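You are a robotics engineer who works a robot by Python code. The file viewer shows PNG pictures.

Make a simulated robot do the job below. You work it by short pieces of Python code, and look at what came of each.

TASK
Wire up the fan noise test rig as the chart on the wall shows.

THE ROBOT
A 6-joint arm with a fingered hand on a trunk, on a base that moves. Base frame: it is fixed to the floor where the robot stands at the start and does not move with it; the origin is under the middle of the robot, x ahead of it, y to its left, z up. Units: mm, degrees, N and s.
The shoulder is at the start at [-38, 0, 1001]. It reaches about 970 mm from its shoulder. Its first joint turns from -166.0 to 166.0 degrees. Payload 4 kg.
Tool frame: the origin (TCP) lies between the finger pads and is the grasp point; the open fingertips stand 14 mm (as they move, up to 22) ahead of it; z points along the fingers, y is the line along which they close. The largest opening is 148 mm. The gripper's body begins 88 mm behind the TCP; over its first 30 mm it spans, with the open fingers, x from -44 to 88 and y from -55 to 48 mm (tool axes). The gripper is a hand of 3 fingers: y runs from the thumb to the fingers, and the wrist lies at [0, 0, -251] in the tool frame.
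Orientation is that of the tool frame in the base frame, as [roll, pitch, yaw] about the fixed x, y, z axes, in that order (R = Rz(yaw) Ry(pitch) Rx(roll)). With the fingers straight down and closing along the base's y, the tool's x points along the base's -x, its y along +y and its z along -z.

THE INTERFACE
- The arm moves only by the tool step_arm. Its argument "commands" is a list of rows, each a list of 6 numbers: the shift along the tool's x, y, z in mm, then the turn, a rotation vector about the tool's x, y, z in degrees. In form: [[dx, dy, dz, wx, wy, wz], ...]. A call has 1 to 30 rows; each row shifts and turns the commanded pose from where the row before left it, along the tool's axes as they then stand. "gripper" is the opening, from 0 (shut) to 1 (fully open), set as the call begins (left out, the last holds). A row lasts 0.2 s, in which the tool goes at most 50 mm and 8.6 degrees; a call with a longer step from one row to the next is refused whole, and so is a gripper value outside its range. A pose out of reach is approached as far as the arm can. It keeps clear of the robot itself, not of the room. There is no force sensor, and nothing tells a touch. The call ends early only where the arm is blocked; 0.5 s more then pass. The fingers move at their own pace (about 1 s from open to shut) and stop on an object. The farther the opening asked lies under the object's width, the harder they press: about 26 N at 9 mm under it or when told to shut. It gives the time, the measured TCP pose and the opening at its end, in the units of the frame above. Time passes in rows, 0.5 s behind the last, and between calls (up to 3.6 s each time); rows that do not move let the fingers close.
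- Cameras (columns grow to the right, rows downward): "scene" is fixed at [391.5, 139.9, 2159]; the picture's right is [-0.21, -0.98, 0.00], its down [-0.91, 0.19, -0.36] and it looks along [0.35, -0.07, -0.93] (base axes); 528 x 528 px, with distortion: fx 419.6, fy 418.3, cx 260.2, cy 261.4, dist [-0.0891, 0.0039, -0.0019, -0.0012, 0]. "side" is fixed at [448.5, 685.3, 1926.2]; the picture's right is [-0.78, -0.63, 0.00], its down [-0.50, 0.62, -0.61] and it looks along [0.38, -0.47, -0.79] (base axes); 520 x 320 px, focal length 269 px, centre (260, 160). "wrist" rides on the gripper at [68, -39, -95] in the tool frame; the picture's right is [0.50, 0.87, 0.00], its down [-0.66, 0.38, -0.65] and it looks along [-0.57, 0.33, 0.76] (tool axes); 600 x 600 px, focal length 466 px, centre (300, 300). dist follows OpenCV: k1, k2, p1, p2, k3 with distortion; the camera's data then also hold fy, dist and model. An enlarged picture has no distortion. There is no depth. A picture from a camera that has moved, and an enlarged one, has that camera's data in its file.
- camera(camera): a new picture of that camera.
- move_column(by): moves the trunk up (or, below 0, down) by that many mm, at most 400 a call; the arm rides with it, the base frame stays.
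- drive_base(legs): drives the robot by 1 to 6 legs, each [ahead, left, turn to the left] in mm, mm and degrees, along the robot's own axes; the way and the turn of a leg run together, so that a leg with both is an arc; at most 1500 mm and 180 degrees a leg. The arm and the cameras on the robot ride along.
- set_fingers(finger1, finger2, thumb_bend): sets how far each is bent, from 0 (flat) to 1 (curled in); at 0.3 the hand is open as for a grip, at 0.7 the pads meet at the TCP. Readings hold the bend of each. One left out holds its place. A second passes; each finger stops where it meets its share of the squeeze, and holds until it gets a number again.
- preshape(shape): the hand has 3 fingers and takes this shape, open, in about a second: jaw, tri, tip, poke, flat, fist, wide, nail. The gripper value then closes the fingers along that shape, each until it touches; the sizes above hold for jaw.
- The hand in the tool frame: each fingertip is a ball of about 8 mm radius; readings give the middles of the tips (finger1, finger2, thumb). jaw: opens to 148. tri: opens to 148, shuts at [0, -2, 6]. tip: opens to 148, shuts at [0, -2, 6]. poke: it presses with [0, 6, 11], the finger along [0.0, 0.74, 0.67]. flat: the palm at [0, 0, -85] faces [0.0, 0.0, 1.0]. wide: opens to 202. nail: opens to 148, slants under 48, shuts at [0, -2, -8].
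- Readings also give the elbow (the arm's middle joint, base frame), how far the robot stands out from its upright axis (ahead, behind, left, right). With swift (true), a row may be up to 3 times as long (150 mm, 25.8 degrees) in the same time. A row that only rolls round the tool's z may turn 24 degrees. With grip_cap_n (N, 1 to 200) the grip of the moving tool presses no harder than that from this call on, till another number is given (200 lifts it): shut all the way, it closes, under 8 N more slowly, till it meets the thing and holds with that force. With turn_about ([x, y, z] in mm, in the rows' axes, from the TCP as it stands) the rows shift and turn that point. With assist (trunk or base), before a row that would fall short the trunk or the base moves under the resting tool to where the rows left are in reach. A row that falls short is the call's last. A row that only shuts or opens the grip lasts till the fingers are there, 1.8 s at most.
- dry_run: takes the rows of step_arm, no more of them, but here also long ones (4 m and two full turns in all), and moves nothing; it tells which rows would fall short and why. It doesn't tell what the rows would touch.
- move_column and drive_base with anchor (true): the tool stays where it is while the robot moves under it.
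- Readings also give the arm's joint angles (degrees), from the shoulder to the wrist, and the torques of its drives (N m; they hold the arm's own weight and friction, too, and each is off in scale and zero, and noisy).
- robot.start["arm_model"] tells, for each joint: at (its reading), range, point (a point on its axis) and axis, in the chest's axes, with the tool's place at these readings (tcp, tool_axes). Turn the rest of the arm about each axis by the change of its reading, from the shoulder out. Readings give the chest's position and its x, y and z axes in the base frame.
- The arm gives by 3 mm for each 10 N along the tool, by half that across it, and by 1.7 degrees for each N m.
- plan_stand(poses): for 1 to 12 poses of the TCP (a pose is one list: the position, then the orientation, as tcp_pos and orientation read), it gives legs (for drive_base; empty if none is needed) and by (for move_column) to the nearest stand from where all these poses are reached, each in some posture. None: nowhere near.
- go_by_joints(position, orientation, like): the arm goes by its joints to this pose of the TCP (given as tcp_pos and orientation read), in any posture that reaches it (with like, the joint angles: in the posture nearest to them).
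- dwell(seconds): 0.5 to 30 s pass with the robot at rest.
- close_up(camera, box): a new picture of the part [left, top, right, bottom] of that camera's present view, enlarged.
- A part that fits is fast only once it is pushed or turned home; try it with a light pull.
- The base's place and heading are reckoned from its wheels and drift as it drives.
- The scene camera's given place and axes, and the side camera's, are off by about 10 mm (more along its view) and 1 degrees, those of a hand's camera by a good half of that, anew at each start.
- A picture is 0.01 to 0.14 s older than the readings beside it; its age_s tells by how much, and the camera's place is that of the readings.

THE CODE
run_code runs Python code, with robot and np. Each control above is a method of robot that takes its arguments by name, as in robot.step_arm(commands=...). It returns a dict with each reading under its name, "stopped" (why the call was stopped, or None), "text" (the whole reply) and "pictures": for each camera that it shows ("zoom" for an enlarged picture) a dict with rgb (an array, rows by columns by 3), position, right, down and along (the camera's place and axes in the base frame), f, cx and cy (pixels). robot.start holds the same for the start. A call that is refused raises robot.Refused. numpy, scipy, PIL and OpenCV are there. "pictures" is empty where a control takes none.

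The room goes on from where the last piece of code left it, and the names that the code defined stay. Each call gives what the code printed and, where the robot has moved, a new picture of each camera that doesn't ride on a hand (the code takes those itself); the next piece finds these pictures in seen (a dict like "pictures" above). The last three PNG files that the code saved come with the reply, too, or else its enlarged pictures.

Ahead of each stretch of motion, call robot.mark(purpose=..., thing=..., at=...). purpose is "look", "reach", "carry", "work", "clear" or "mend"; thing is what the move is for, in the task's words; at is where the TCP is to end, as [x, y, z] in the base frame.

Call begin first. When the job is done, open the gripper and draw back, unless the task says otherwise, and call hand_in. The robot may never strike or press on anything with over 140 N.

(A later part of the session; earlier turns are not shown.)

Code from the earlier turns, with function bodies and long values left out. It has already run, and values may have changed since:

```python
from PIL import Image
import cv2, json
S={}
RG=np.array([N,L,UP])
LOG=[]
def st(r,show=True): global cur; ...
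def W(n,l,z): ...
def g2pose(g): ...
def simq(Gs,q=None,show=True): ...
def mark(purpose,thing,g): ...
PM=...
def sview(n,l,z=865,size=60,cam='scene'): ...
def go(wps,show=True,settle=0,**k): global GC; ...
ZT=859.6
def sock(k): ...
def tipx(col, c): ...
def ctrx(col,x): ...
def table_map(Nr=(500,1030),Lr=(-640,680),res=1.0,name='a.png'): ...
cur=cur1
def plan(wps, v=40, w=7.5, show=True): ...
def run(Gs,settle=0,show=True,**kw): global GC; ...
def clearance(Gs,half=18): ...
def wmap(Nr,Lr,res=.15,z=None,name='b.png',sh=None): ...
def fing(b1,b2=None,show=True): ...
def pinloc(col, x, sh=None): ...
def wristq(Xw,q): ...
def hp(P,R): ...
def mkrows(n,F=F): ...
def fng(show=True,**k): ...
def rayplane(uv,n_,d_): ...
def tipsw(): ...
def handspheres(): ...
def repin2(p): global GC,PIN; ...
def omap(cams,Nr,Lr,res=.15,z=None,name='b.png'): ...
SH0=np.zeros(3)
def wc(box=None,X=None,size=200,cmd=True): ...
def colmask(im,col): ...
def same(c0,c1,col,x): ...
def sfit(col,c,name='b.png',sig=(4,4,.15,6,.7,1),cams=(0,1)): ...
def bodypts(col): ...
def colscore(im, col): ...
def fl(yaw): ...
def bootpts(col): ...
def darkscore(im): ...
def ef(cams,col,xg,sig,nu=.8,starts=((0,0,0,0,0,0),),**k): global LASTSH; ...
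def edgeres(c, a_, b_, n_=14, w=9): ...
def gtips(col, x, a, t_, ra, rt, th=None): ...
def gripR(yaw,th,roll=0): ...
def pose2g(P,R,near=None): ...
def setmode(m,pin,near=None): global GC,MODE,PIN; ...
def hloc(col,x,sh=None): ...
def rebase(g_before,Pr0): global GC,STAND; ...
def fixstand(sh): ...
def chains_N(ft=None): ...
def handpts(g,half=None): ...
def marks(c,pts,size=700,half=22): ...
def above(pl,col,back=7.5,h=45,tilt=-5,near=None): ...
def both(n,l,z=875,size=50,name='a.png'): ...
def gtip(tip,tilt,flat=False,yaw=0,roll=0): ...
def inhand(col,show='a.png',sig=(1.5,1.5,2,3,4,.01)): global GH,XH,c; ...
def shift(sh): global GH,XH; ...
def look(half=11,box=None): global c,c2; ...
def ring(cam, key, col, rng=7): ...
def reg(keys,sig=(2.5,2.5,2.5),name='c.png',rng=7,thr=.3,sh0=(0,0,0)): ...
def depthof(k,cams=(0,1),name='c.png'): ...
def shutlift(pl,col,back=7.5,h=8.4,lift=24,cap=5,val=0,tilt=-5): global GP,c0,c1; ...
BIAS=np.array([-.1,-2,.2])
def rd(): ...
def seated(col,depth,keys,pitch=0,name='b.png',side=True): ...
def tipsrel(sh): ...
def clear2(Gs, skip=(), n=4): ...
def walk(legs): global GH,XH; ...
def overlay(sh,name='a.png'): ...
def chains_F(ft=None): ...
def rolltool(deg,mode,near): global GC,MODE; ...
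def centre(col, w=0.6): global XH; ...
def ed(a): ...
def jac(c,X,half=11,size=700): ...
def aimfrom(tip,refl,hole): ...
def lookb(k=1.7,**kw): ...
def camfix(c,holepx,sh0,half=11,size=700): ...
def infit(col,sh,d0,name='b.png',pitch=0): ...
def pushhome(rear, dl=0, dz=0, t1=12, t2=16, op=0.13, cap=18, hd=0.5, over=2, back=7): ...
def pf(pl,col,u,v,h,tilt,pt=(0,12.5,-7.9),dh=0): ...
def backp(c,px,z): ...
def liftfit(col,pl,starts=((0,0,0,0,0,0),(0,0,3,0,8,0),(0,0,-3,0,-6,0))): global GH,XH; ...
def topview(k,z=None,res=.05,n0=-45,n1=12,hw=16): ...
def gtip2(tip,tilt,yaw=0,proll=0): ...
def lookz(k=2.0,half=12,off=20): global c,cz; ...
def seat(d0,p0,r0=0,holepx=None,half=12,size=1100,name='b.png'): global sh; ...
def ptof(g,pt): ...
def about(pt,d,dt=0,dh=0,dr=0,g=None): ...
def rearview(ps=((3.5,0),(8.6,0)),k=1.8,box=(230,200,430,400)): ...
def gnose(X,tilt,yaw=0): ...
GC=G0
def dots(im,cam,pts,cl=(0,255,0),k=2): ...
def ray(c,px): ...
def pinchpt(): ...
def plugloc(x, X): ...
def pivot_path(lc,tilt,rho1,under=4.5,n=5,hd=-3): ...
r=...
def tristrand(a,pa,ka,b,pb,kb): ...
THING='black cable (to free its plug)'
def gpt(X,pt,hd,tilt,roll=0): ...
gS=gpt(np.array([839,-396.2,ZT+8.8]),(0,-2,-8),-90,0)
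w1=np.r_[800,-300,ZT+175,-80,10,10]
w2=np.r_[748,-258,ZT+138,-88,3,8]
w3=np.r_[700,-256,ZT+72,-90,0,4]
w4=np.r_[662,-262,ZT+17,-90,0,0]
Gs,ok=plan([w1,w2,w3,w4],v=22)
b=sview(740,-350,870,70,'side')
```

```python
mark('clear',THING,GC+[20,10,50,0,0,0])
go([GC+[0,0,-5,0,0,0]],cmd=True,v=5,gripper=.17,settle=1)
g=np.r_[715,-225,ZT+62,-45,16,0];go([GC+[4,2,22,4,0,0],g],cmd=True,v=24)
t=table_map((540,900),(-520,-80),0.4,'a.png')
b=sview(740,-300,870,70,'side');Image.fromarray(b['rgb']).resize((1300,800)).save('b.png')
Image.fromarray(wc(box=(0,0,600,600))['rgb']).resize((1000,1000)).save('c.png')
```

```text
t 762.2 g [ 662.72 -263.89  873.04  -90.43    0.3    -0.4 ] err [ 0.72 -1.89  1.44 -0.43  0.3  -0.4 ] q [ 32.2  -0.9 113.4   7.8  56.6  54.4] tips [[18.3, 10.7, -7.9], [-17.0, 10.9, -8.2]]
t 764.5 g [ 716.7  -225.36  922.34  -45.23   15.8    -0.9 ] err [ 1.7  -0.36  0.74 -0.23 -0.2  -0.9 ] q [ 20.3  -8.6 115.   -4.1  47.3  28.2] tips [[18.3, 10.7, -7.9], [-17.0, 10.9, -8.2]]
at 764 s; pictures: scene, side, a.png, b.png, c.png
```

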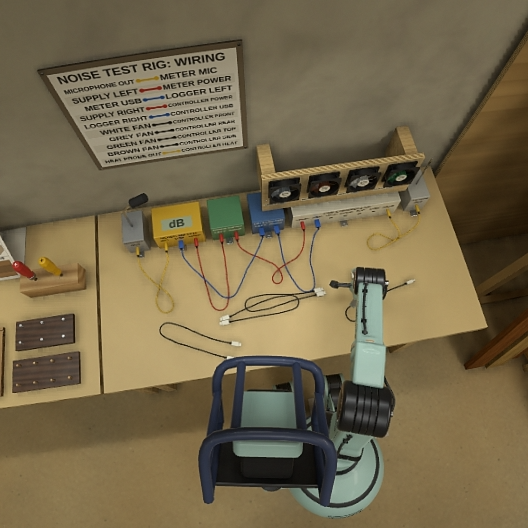

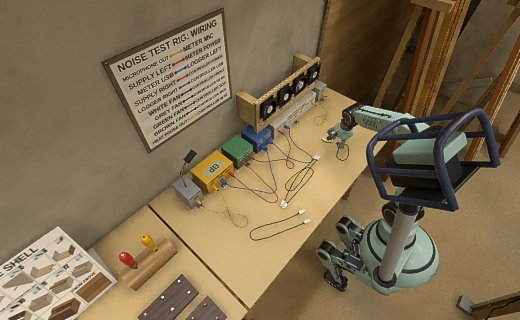

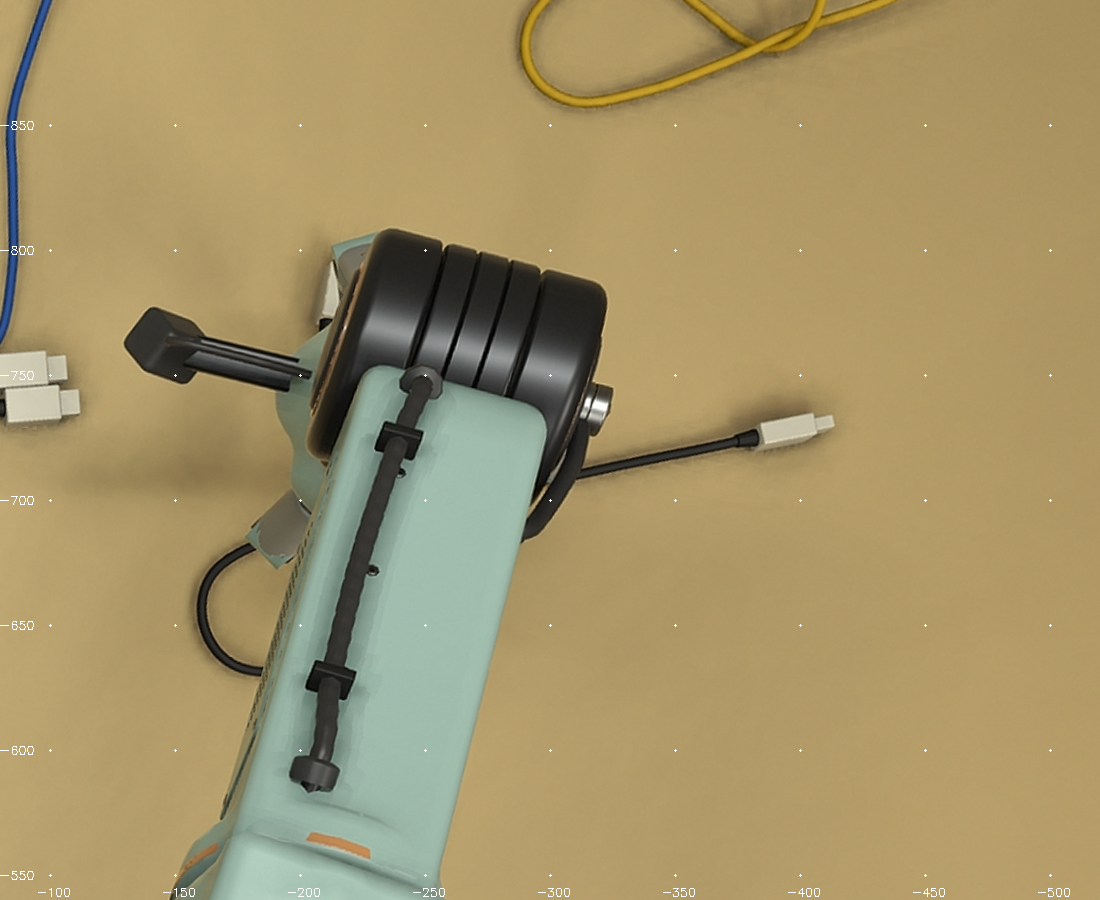

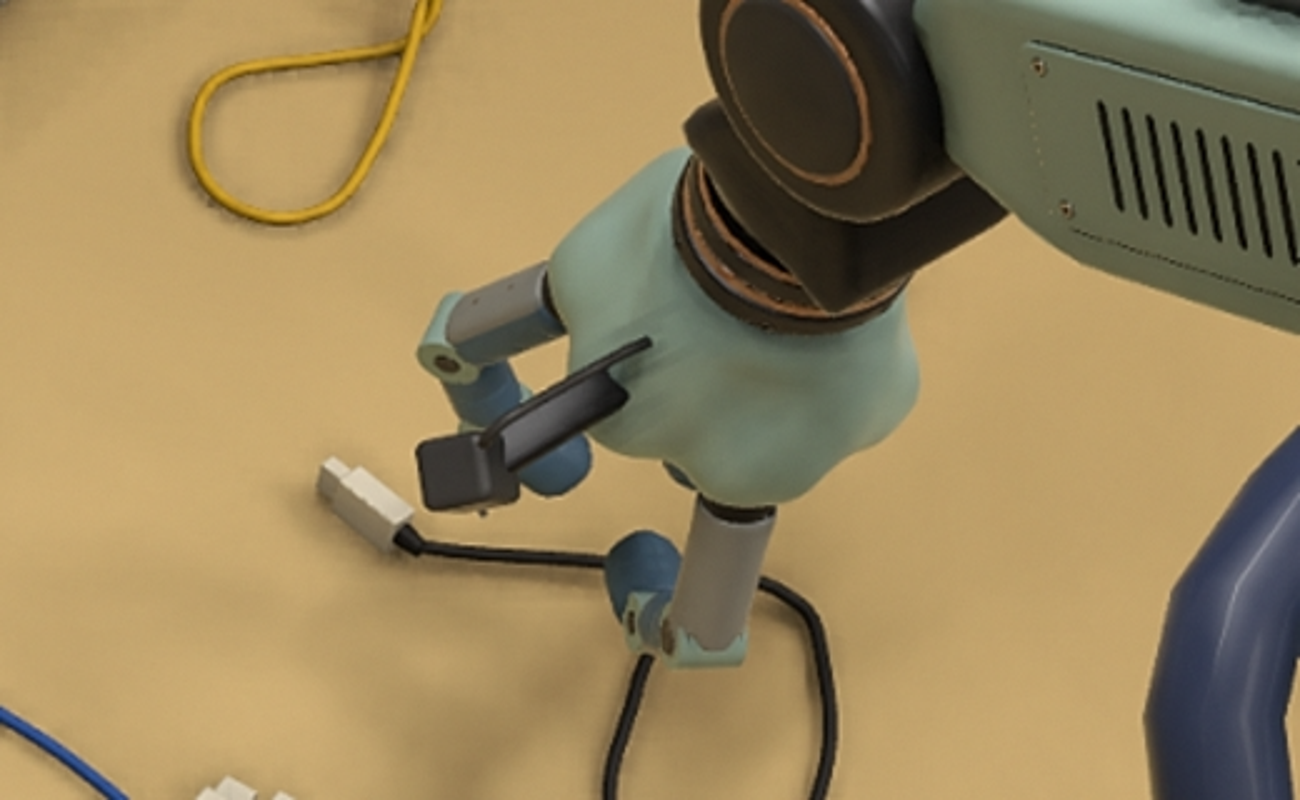

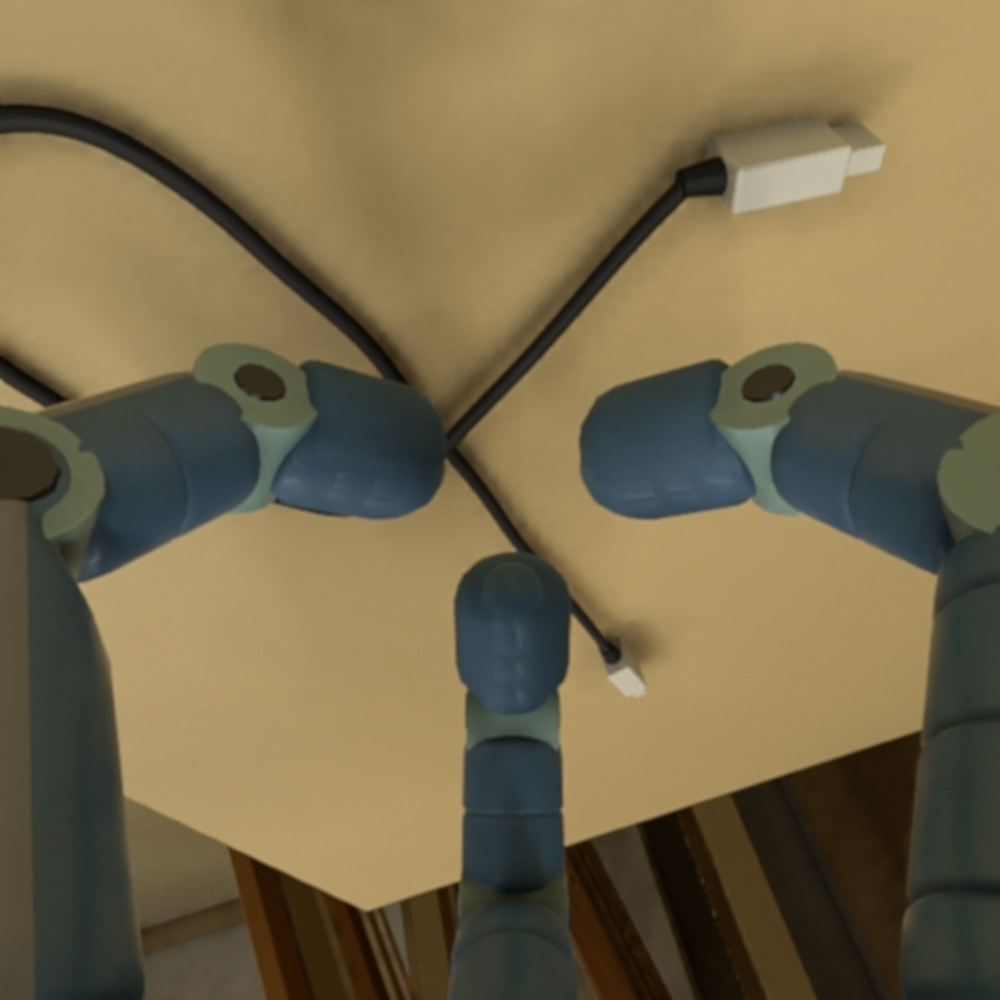

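```python
import inspect, time
names='go plan run path simq iks clear2 walk above shutlift liftfit gtip gtip2 gpt ptof about pf pinchpt plugloc inhand shift reg rd tipsrel look lookb lookz jac camfix seat rearview pushhome depthof topview fng tipx ctrx ray backp dots tristrand table_map both sview wc sfit ef overlay mark XH GH'.split()
t=table_map((520,1060),(-620,480),res=0.6,name='a.png')
both(783,-215,865,36,name='b.png')
both(728,-396,865,36,name='c.png')
print(PM); print(cur['fingertips'],cur['bend'],cur['joint angles'])
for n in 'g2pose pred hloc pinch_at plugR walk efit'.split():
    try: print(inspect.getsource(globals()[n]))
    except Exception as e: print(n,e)
```

```text
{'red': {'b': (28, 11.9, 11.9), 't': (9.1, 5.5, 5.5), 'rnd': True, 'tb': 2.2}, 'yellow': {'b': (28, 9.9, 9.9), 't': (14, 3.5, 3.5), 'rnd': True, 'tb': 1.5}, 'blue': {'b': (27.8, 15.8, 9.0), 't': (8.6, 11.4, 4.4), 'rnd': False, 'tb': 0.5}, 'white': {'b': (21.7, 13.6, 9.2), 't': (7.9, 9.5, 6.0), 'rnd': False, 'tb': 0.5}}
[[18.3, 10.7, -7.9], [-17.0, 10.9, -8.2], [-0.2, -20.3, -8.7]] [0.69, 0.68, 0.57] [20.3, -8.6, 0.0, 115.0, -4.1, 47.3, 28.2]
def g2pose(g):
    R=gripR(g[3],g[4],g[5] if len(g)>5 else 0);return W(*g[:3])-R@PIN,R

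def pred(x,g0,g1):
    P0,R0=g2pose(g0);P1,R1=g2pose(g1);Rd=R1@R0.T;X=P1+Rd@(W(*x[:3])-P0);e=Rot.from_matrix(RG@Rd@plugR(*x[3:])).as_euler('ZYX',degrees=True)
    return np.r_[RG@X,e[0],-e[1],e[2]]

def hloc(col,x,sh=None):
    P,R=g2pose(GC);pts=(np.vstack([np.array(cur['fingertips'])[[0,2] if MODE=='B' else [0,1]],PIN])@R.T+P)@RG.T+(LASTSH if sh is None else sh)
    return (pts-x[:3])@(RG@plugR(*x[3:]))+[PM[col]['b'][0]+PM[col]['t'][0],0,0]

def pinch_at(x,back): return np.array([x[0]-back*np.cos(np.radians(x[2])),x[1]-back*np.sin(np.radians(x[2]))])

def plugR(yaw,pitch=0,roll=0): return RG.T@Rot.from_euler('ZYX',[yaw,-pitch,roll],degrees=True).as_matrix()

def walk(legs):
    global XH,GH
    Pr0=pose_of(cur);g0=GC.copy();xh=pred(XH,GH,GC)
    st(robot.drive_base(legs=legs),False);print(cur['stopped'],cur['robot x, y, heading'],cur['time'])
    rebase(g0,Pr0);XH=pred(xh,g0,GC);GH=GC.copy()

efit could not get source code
at 764 s; pictures: a.png, b.png, c.png
```

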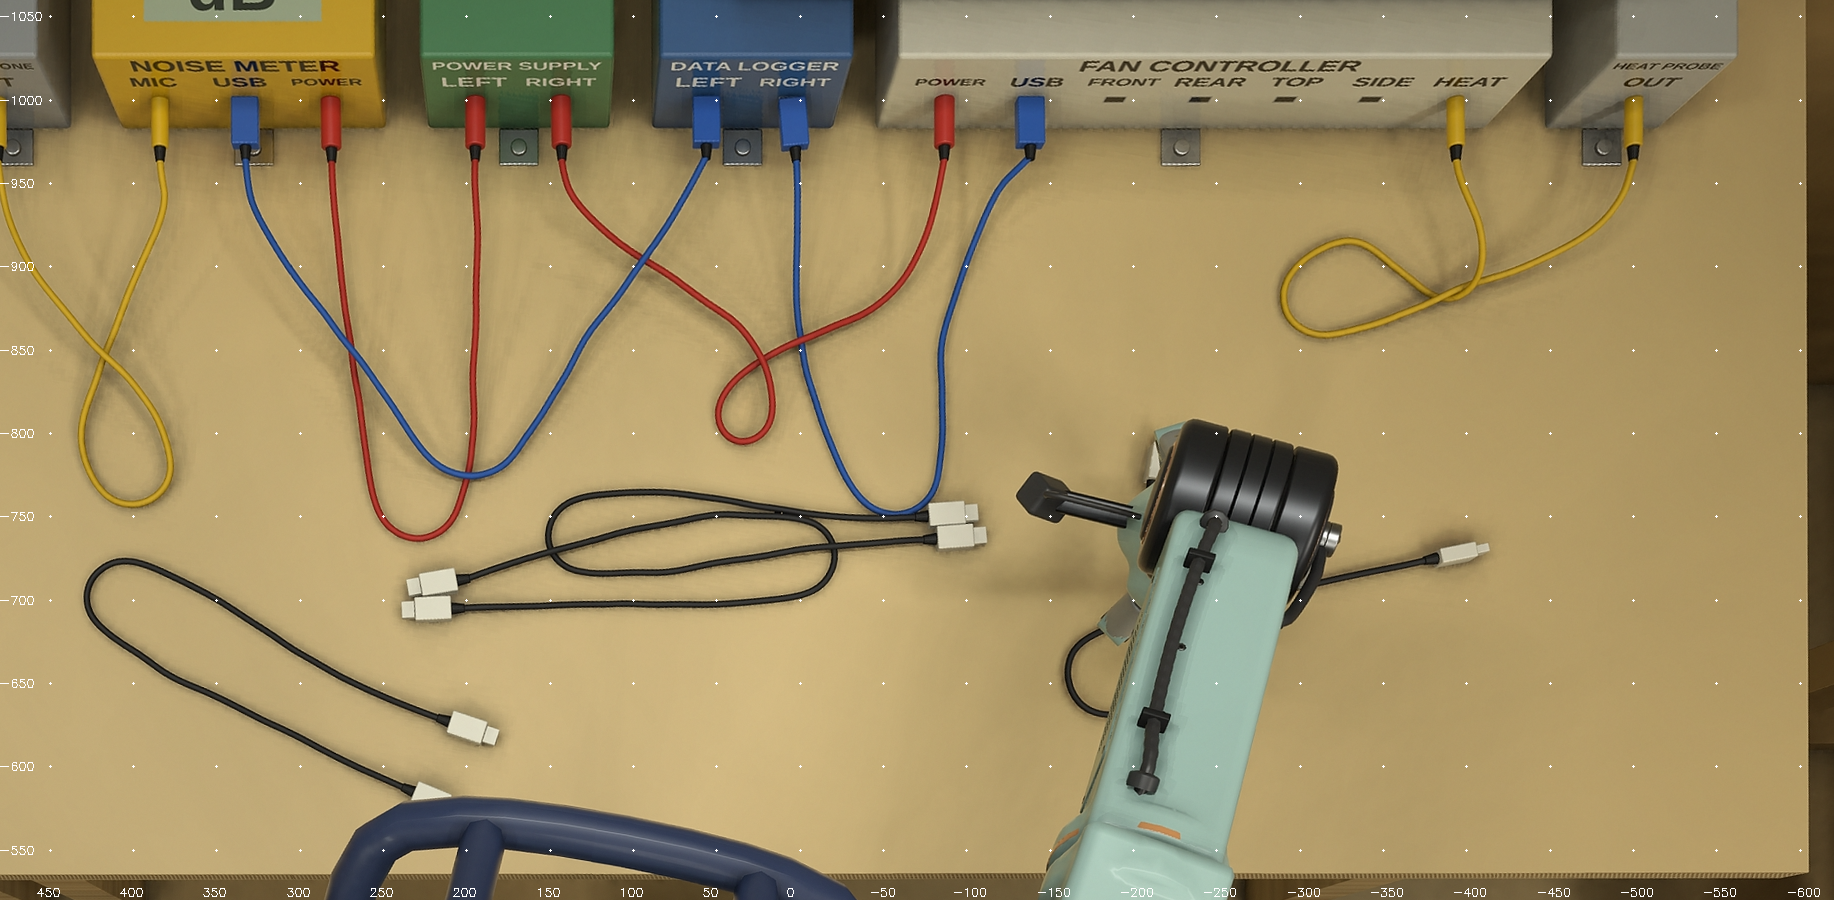

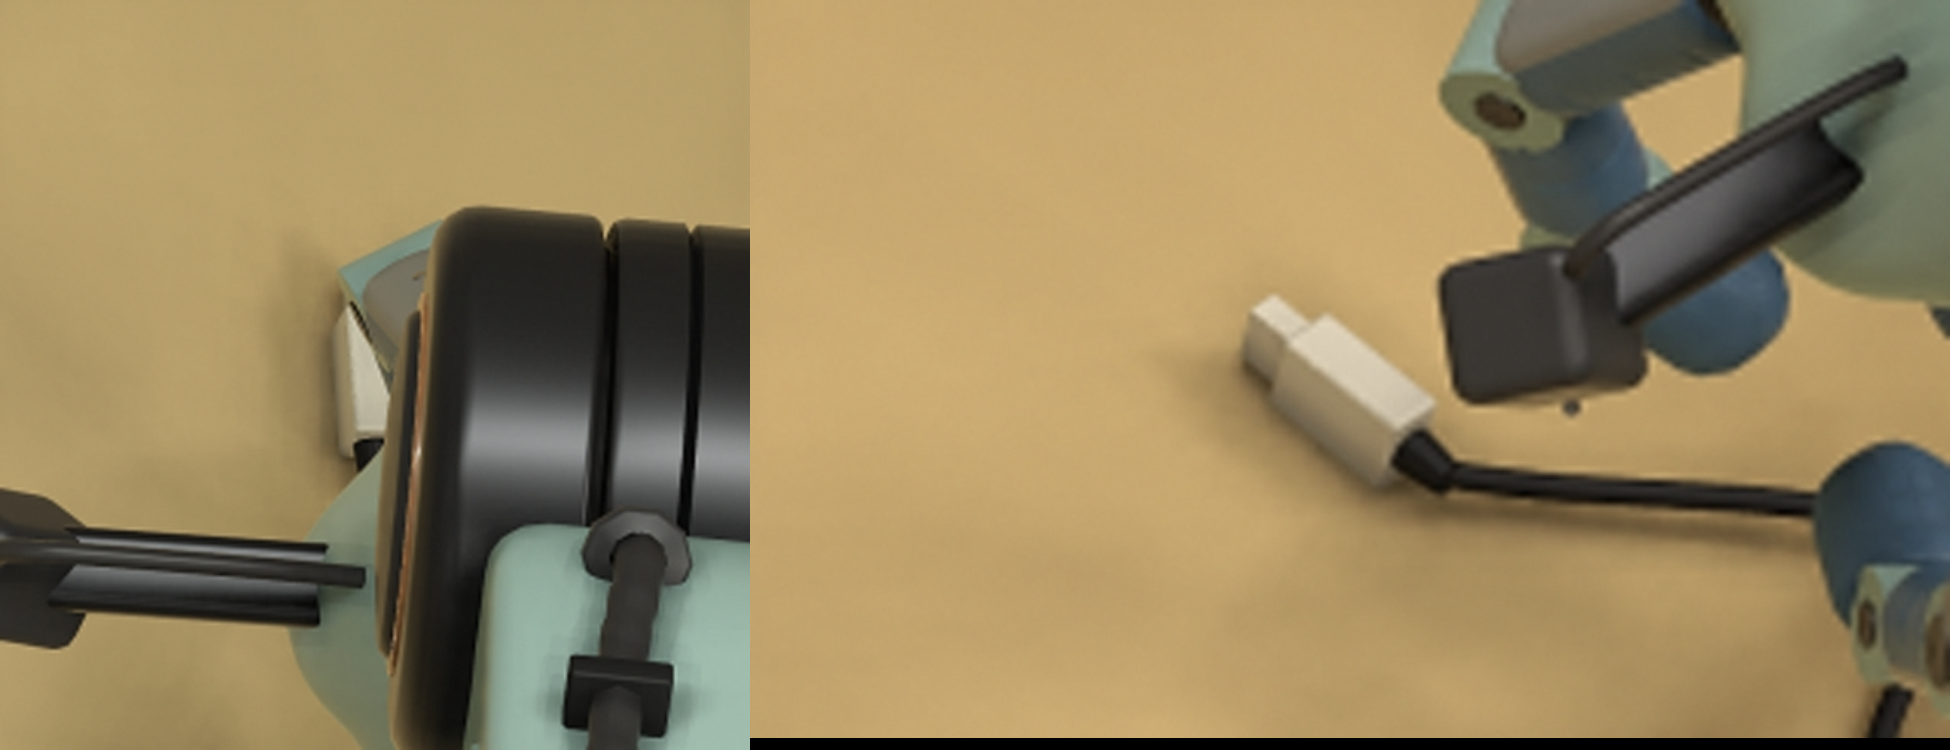

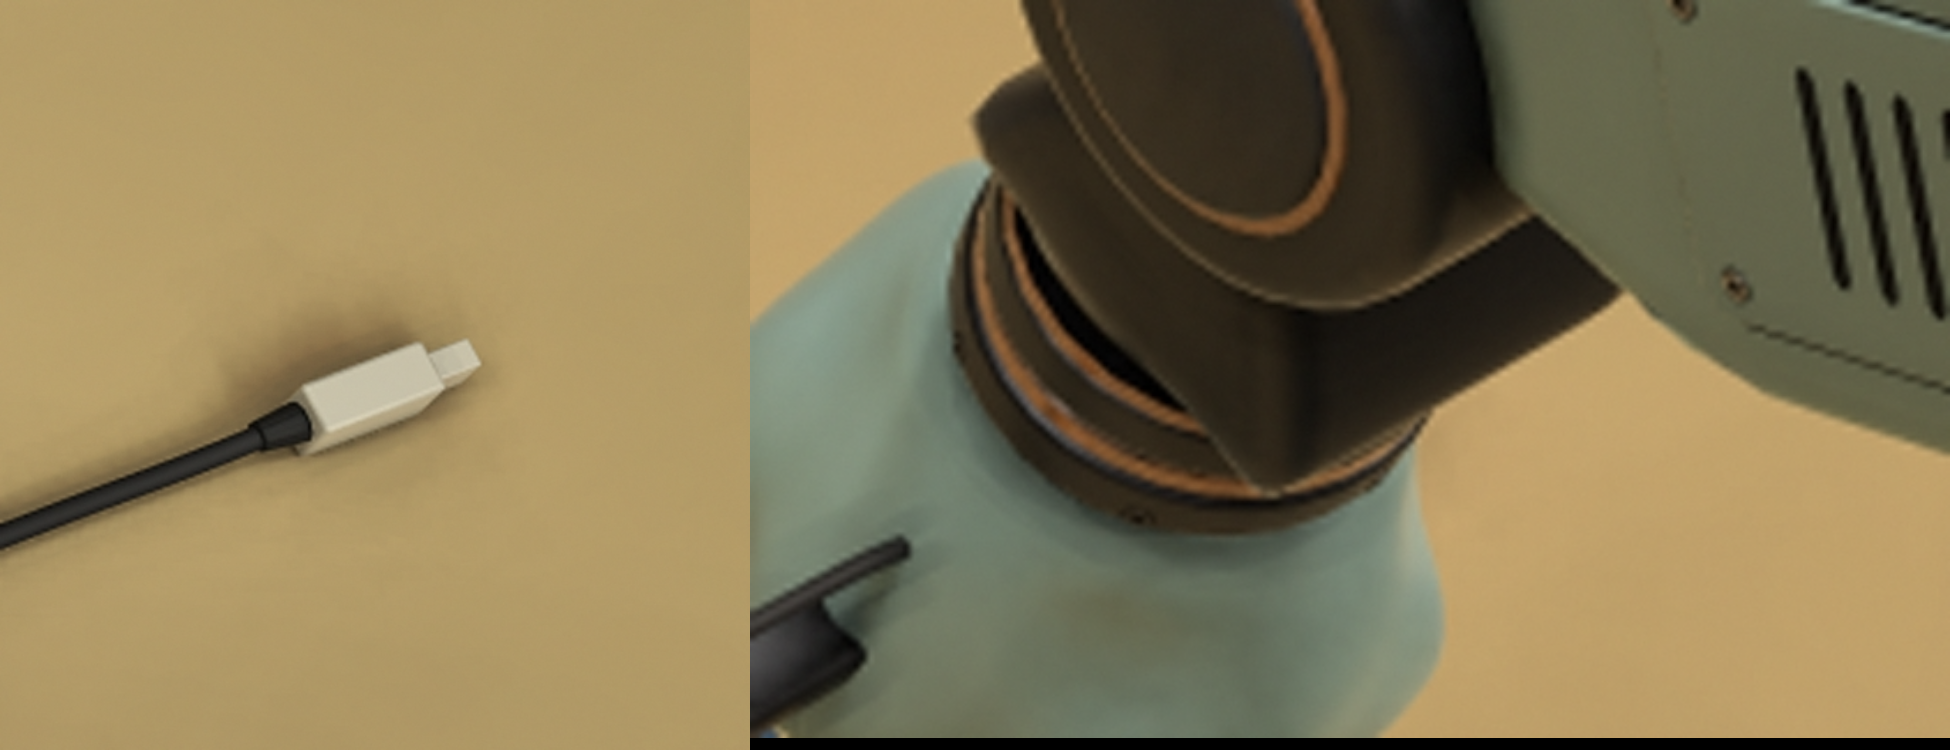

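```python
col='white'
c=wc(box=(0,0,600,600));Image.fromarray(cv2.resize(c['rgb'],(1000,1000))).save('b.png')
c=wc(X=W(783,-215,866),size=200)
x0=np.array([783+18.7*np.cos(np.radians(-10)),-215+18.7*np.sin(np.radians(-10)),ZT+6.8,-10,0,90])
x=ef([c],col,x0,(4,4,.2,8,1,1),nu=.1,name='a.png',starts=((0,0,0,0,0,0),(0,0,0,8,0,0),(0,0,0,-8,0,0),(3,3,0,0,0,0),(-3,-3,0,0,0,0)))
print(ctrx(col,x),rd(),SH0,BIAS)
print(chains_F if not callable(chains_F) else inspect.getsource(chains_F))
```

```text
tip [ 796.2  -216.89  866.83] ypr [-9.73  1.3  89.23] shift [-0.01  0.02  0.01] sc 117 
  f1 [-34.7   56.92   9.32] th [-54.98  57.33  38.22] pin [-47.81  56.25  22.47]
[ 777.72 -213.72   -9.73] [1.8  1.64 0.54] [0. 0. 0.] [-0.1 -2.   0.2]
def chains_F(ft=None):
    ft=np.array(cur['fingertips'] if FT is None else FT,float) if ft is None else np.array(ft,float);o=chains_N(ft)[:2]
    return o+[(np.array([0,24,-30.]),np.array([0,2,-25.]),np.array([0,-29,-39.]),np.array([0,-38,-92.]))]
at 764 s; pictures: b.png, a.png
```

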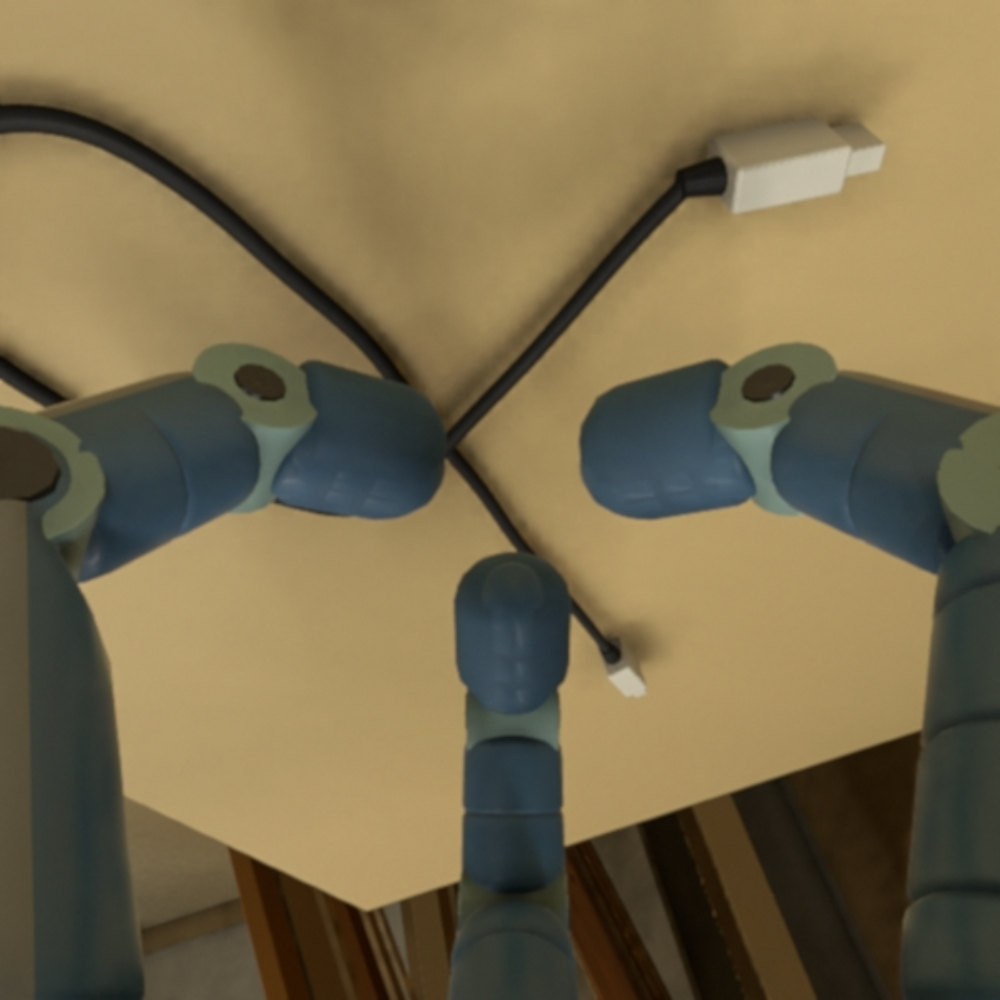

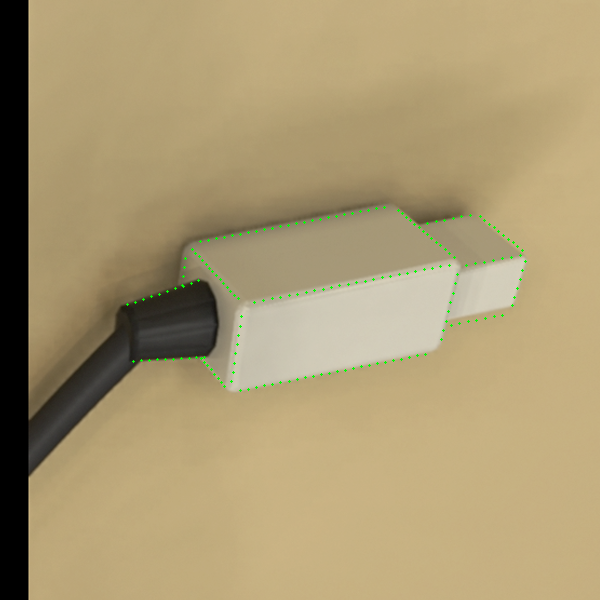

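```python
THING='fan cable plug (controller SIDE)';key='c_side';s_=sock(key)
pl=ctrx(col,x)
g_=pf(pl,col,10,3.7,9.8,33,pt=(0,10.8,-8))
mark('reach',THING,g_)
fng(t=1);chains=chains_F
ft=np.array(cur['fingertips']);pt=(0,*pinchpt()[1:])
v0=ft[0,0]-14.6
g0=pf(pl,col,10,v0,26,33,pt=pt);g1=pf(pl,col,10,v0,9.8,33,pt=pt);g2=pf(pl,col,10,v0+14.5,19.5,33,pt=pt)
Gs,ok=plan([g0+[-8,0,8,0,0,0],g0,g1],v=18);print(clear2(Gs));simq(Gs);print(g0,g1,g2)
```

```text
t 765.7 bend [0.69, 0.68, 0.9] [[18.3, 10.7, -7.9], [-17.0, 10.9, -8.2], [0.4, 8.1, -19.9]] w 6.7
10 rows 1 0 every row is in reach []
[(1.0, 'table', 'f1tip'), (1.3, 'table', 'f2tip'), (3.6, 'table', 'thpip'), (40.7, 'table', 'cam')]
n 10 end q [ 25.  -4. 126.  44.  18. -52.] min [ 21. -12. 117.  -3.  18. -52.] max [ 26.  -4. 126.  44.  44.  24.] step [ 2.  2.  2. 13.  5. 18.] err 0.0
[ 773.55 -216.76  883.76   -9.73   33.      0.  ] [ 773.55 -216.76  867.56   -9.73   33.      0.  ] [ 771.1  -231.05  877.26   -9.73   33.      0.  ]
at 766 s; pictures: scene, side
```

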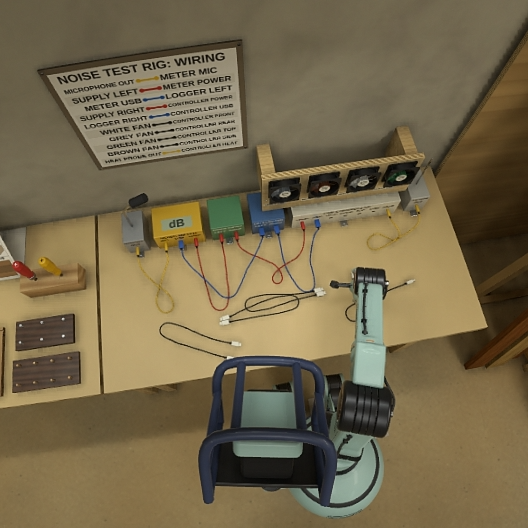

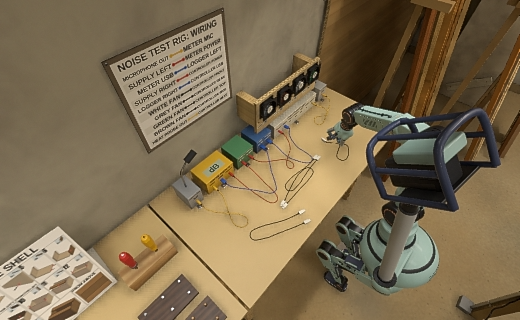

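```python
r=robot.camera(camera='wrist');print(r['time'],r['fingertips'],r['bend'])
Image.fromarray(cv2.resize(r['pictures']['wrist']['rgb'],(1000,1000))).save('b.png')
for L in LOG:
    if L.get('bend') and L['bend'][2]>.8 and L['bend'][0]>.6: 
        pass
S=[(L['time'],L['bend'],L['fingertips']) for L in LOG if L.get('bend') and L['bend'][2]>.8]
print(len(S))
for s in S[::max(1,len(S)//25)]: print(s)
```

```text
Traceback (most recent call last):
  File "code442", line 1, in <module>
    r=robot.camera(camera='wrist');print(r['time'],r['fingertips'],r['bend'])
                                         ~^^^^^^^^
KeyError: 'time'
at 766 s; pictures: none, as the robot has not moved
```

```python
print(r['text'][:600])
Image.fromarray(cv2.resize(r['pictures']['wrist']['rgb'],(1000,1000))).save('b.png')
S=[(L['time'],L['bend'],L['fingertips']) for L in LOG if L.get('bend') and L['bend'][2]>.8]
print(len(S))
for s in S[::max(1,len(S)//30)]: print(s)
```

```text
taken
204
(11.3, [0.6, 0.6, 1.0], [[23.3, 13.1, 7.1], [-22.7, 12.5, 6.1], [-0.2, 26.6, -33.7]])
(18.5, [0.68, 0.71, 1.0], [[8.0, 7.8, 6.1], [-6.3, 1.8, 5.7], [0.3, 28.2, -41.1]])
(26.0, [0.63, 0.63, 1.0], [[18.4, 11.1, 6.1], [-18.0, 10.1, 6.4], [0.7, 27.7, -38.2]])
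(31.7, [0.65, 0.65, 1.0], [[11.5, 12.7, 7.2], [-12.5, 12.1, 6.8], [0.2, 28.1, -38.7]])
(38.2, [0.63, 0.63, 1.0], [[17.4, 9.5, 6.2], [-18.3, 10.0, 6.3], [0.0, 28.6, -38.4]])
(49.1, [0.69, 0.69, 1.0], [[6.9, 3.2, 8.2], [-9.0, 3.1, 8.3], [0.4, 27.2, -42.3]])
(59.1, [0.68, 0.68, 1.0], [[17.8, 10.5, -8.4], [-17.6, 11.2, -7.8], [0.1, 27.5, -42.2]])
(64.4, [0.7, 0.7, 1.0], [[11.6, 5.5, 1.3], [-10.7, 3.8, 1.4], [0.0, 26.9, -42.5]])
(71.7, [0.66, 0.67, 1.0], [[11.9, 6.5, 8.9], [-10.8, 3.0, 8.5], [-0.3, 26.9, -39.3]])
(85.9, [0.66, 0.68, 1.0], [[13.4, 5.2, 8.3], [-10.1, 5.0, 7.8], [0.3, 27.4, -38.8]])
(95.8, [0.66, 0.68, 1.0], [[11.1, 5.5, 8.4], [-9.8, 3.3, 7.3], [0.0, 28.0, -39.6]])
(104.4, [0.63, 0.63, 1.0], [[18.1, 9.5, 6.2], [-18.0, 10.3, 5.7], [-0.5, 27.8, -39.0]])
(110.5, [0.7, 0.7, 1.0], [[10.8, -0.5, 3.8], [-11.1, -1.7, 3.6], [0.6, 28.2, -41.1]])
(121.0, [0.62, 0.62, 1.0], [[19.7, 10.7, 5.0], [-20.7, 11.1, 6.2], [0.0, 27.9, -37.7]])
(133.2, [0.68, 0.67, 1.0], [[11.0, 4.1, 6.1], [-12.2, 3.6, 8.3], [0.4, 28.4, -40.3]])
(140.7, [0.62, 0.62, 1.0], [[20.2, 10.3, 6.3], [-18.3, 11.0, 6.1], [0.4, 28.1, -37.9]])
(147.6, [0.63, 0.63, 0.99], [[18.6, 10.0, 5.4], [-19.1, 10.6, 6.3], [0.1, 28.1, -38.7]])
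(154.2, [0.72, 0.72, 1.0], [[9.0, -4.4, 2.0], [-7.3, -4.7, 2.9], [-0.6, 28.0, -41.4]])
(168.4, [0.7, 0.68, 1.0], [[6.0, 4.3, 6.1], [-9.0, 4.1, 8.1], [-0.1, 28.8, -40.7]])
(178.2, [0.62, 0.63, 1.0], [[18.3, 11.4, 7.6], [-17.8, 9.9, 6.7], [0.0, 27.5, -39.0]])
(190.4, [0.63, 0.63, 1.0], [[18.3, 9.9, 6.0], [-17.3, 10.0, 6.3], [-0.8, 27.8, -39.3]])
(199.5, [0.63, 0.63, 1.0], [[17.3, 9.9, 6.0], [-17.5, 11.2, 6.1], [-0.5, 28.4, -38.6]])
(211.4, [0.69, 0.65, 1.0], [[9.3, 5.6, 6.2], [-13.5, 7.1, 6.8], [0.3, 28.2, -40.0]])
(221.3, [0.62, 0.62, 1.0], [[20.0, 11.0, 5.4], [-18.9, 11.1, 5.8], [-0.1, 29.0, -39.1]])
(229.4, [0.66, 0.66, 1.0], [[12.7, 6.4, 7.2], [-12.8, 6.2, 7.9], [0.1, 28.7, -39.0]])
(239.0, [0.62, 0.62, 1.0], [[20.1, 11.2, 6.0], [-18.5, 11.4, 5.0], [-0.9, 29.0, -39.5]])
(248.0, [0.63, 0.63, 1.0], [[18.0, 9.9, 5.9], [-17.9, 10.5, 5.7], [-0.2, 29.2, -38.9]])
(254.3, [0.66, 0.66, 1.0], [[14.1, 4.5, 7.7], [-13.1, 3.5, 7.9], [-0.7, 27.8, -39.1]])
(260.9, [0.65, 0.65, 1.0], [[13.4, 10.5, 7.7], [-12.7, 9.5, 7.8], [-0.2, 29.1, -39.7]])
(268.2, [0.65, 0.7, 1.0], [[10.2, 13.0, 8.9], [-9.2, -0.8, 6.1], [-0.1, 27.5, -40.2]])
(277.9, [0.66, 0.66, 1.0], [[14.0, 7.1, 5.8], [-13.6, 7.1, 5.4], [-0.1, 28.7, -38.7]])
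(284.4, [0.71, 0.71, 1.0], [[10.0, -6.1, 6.0], [-8.6, -6.1, 4.9], [-0.4, 28.2, -39.2]])
(523.7, [0.64, 0.63, 1.0], [[16.8, 6.0, 9.3], [-16.7, 7.6, 9.4], [-0.4, 27.5, -37.8]])
(531.3, [0.65, 0.65, 1.0], [[15.5, 10.9, 4.1], [-14.7, 8.0, 6.1], [-0.4, 27.5, -37.8]])
at 766 s; pictures: b.png
```

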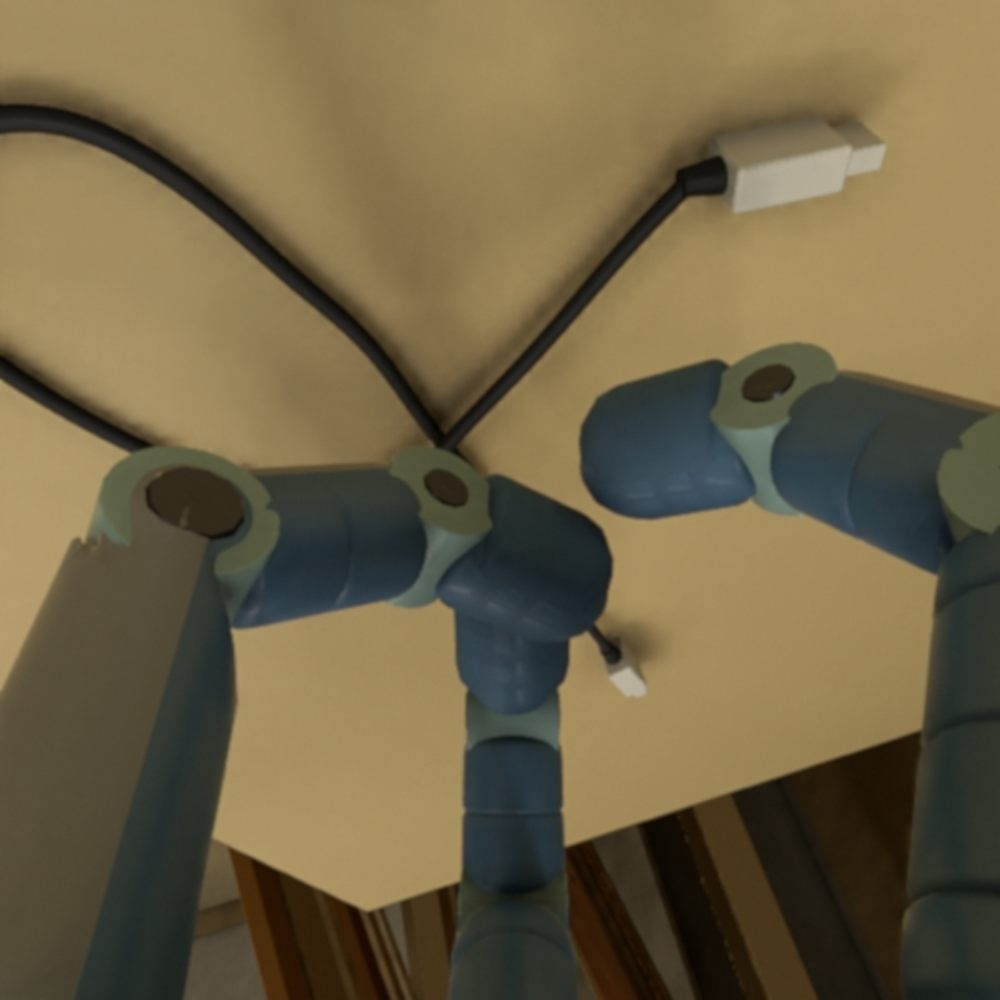

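```python
go([g0+[-8,0,8,0,0,0],g0],cmd=True,v=18);print(cur['fingertips'],cur['bend'],rd())
c=wc();x=ef([c],col,x,(2,2,.2,4,1,1),nu=.1,name='a.png');print(ctrx(col,x))
c2=wc(box=(0,0,600,600));Image.fromarray(cv2.resize(c2['rgb'],(1000,1000))).save('b.png')
```

```text
t 768.1 g [ 774.47 -218.54  884.17  -10.03   32.4    -0.7 ] err [ 0.92 -1.78  0.41 -0.3  -0.6  -0.7 ] q [ 24.4  -5.5 124.6  35.5  20.1 -43. ] tips [[18.3, 10.7, -7.9], [-17.0, 10.9, -8.2]]
[[18.3, 10.7, -7.9], [-17.0, 10.9, -8.2], [0.3, 28.3, -39.0]] [0.69, 0.68, 1.0] [1.02 0.22 0.21]
tip [ 797.17 -216.64  866.76] ypr [-9.13  1.05 90.51] shift [-0.   -0.01 -0.01] sc 15 
  f1 [  9.58  18.89 -14.57] th [ 9.22 19.57 20.73] pin [ 6.62 17.45  3.72]
[ 778.66 -213.66   -9.13]
at 768 s; pictures: scene, side, a.png, b.png
```

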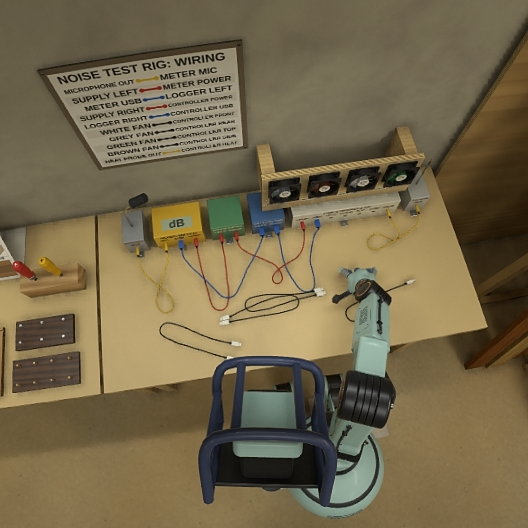

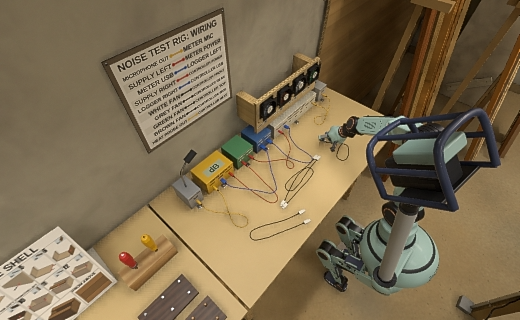

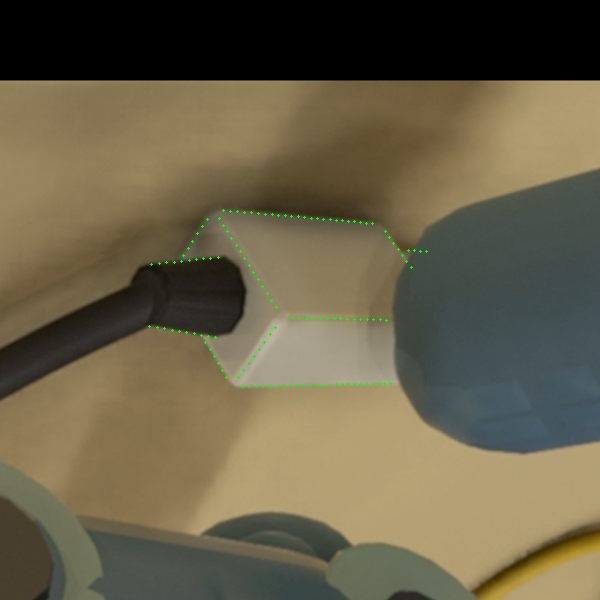

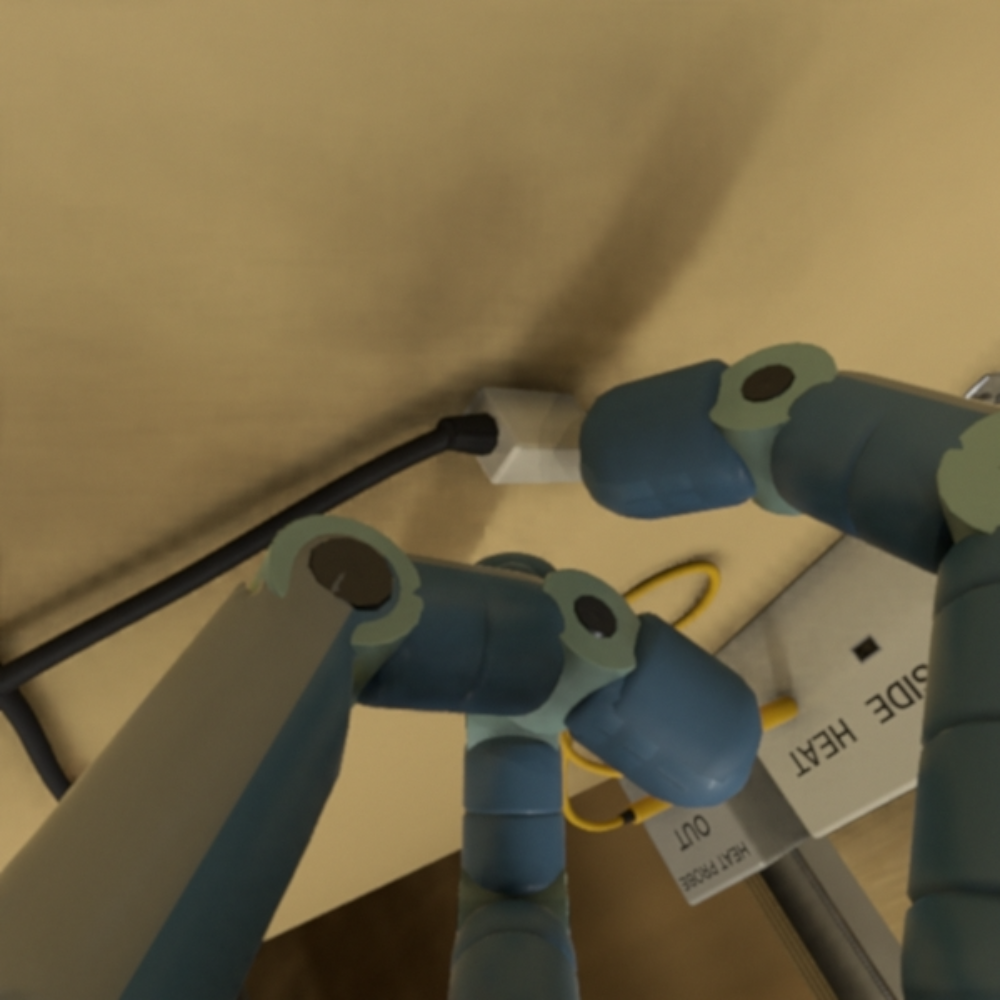

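```python
pl=ctrx(col,x)
g1=pf(pl,col,9,v0,10,29,pt=pt);g2=pf(pl,col,9,v0+14.5,19.5,29,pt=pt)
mark('work',THING,g2)
go([g1],cmd=True,v=9,show=False)
go([g2],cmd=True,v=6)
c=wc();Image.fromarray(c['rgb']).save('b.png')
a=np.radians(pl[2]);p2=pl+[11.4*np.sin(a),-11.4*np.cos(a),0]
both(p2[0],p2[1],865,30,name='c.png')
x=ef([c],col,tipx(col,p2),(3,3,.15,6,1,1),nu=.1,name='a.png',starts=((0,0,0,0,0,0),(0,0,0,8,0,0),(0,0,0,-8,0,0),(0,3,0,0,0,0),(0,-3,0,0,0,0)));print(ctrx(col,x))
```

```text
t 770.1 g [ 771.51 -232.26  877.51   -9.53   28.5    -0.7 ] err [ 0.4  -1.37  0.05 -0.4  -0.5  -0.7 ] q [ 26.4  -3.3 121.3  30.4  25.1 -40.1] tips [[18.3, 10.7, -7.9], [-17.0, 10.9, -8.2]]
tip [ 795.91 -227.52  864.13] ypr [-3.39  0.16  1.  ] shift [-0.   -0.    0.05] sc 46 
  f1 [ 9.75 13.36 14.66] th [  6.24 -21.75  15.64] pin [ 5.08 -4.59 13.52]
[ 777.2  -226.42   -3.39]
at 770 s; pictures: scene, side, b.png, c.png, a.png
```

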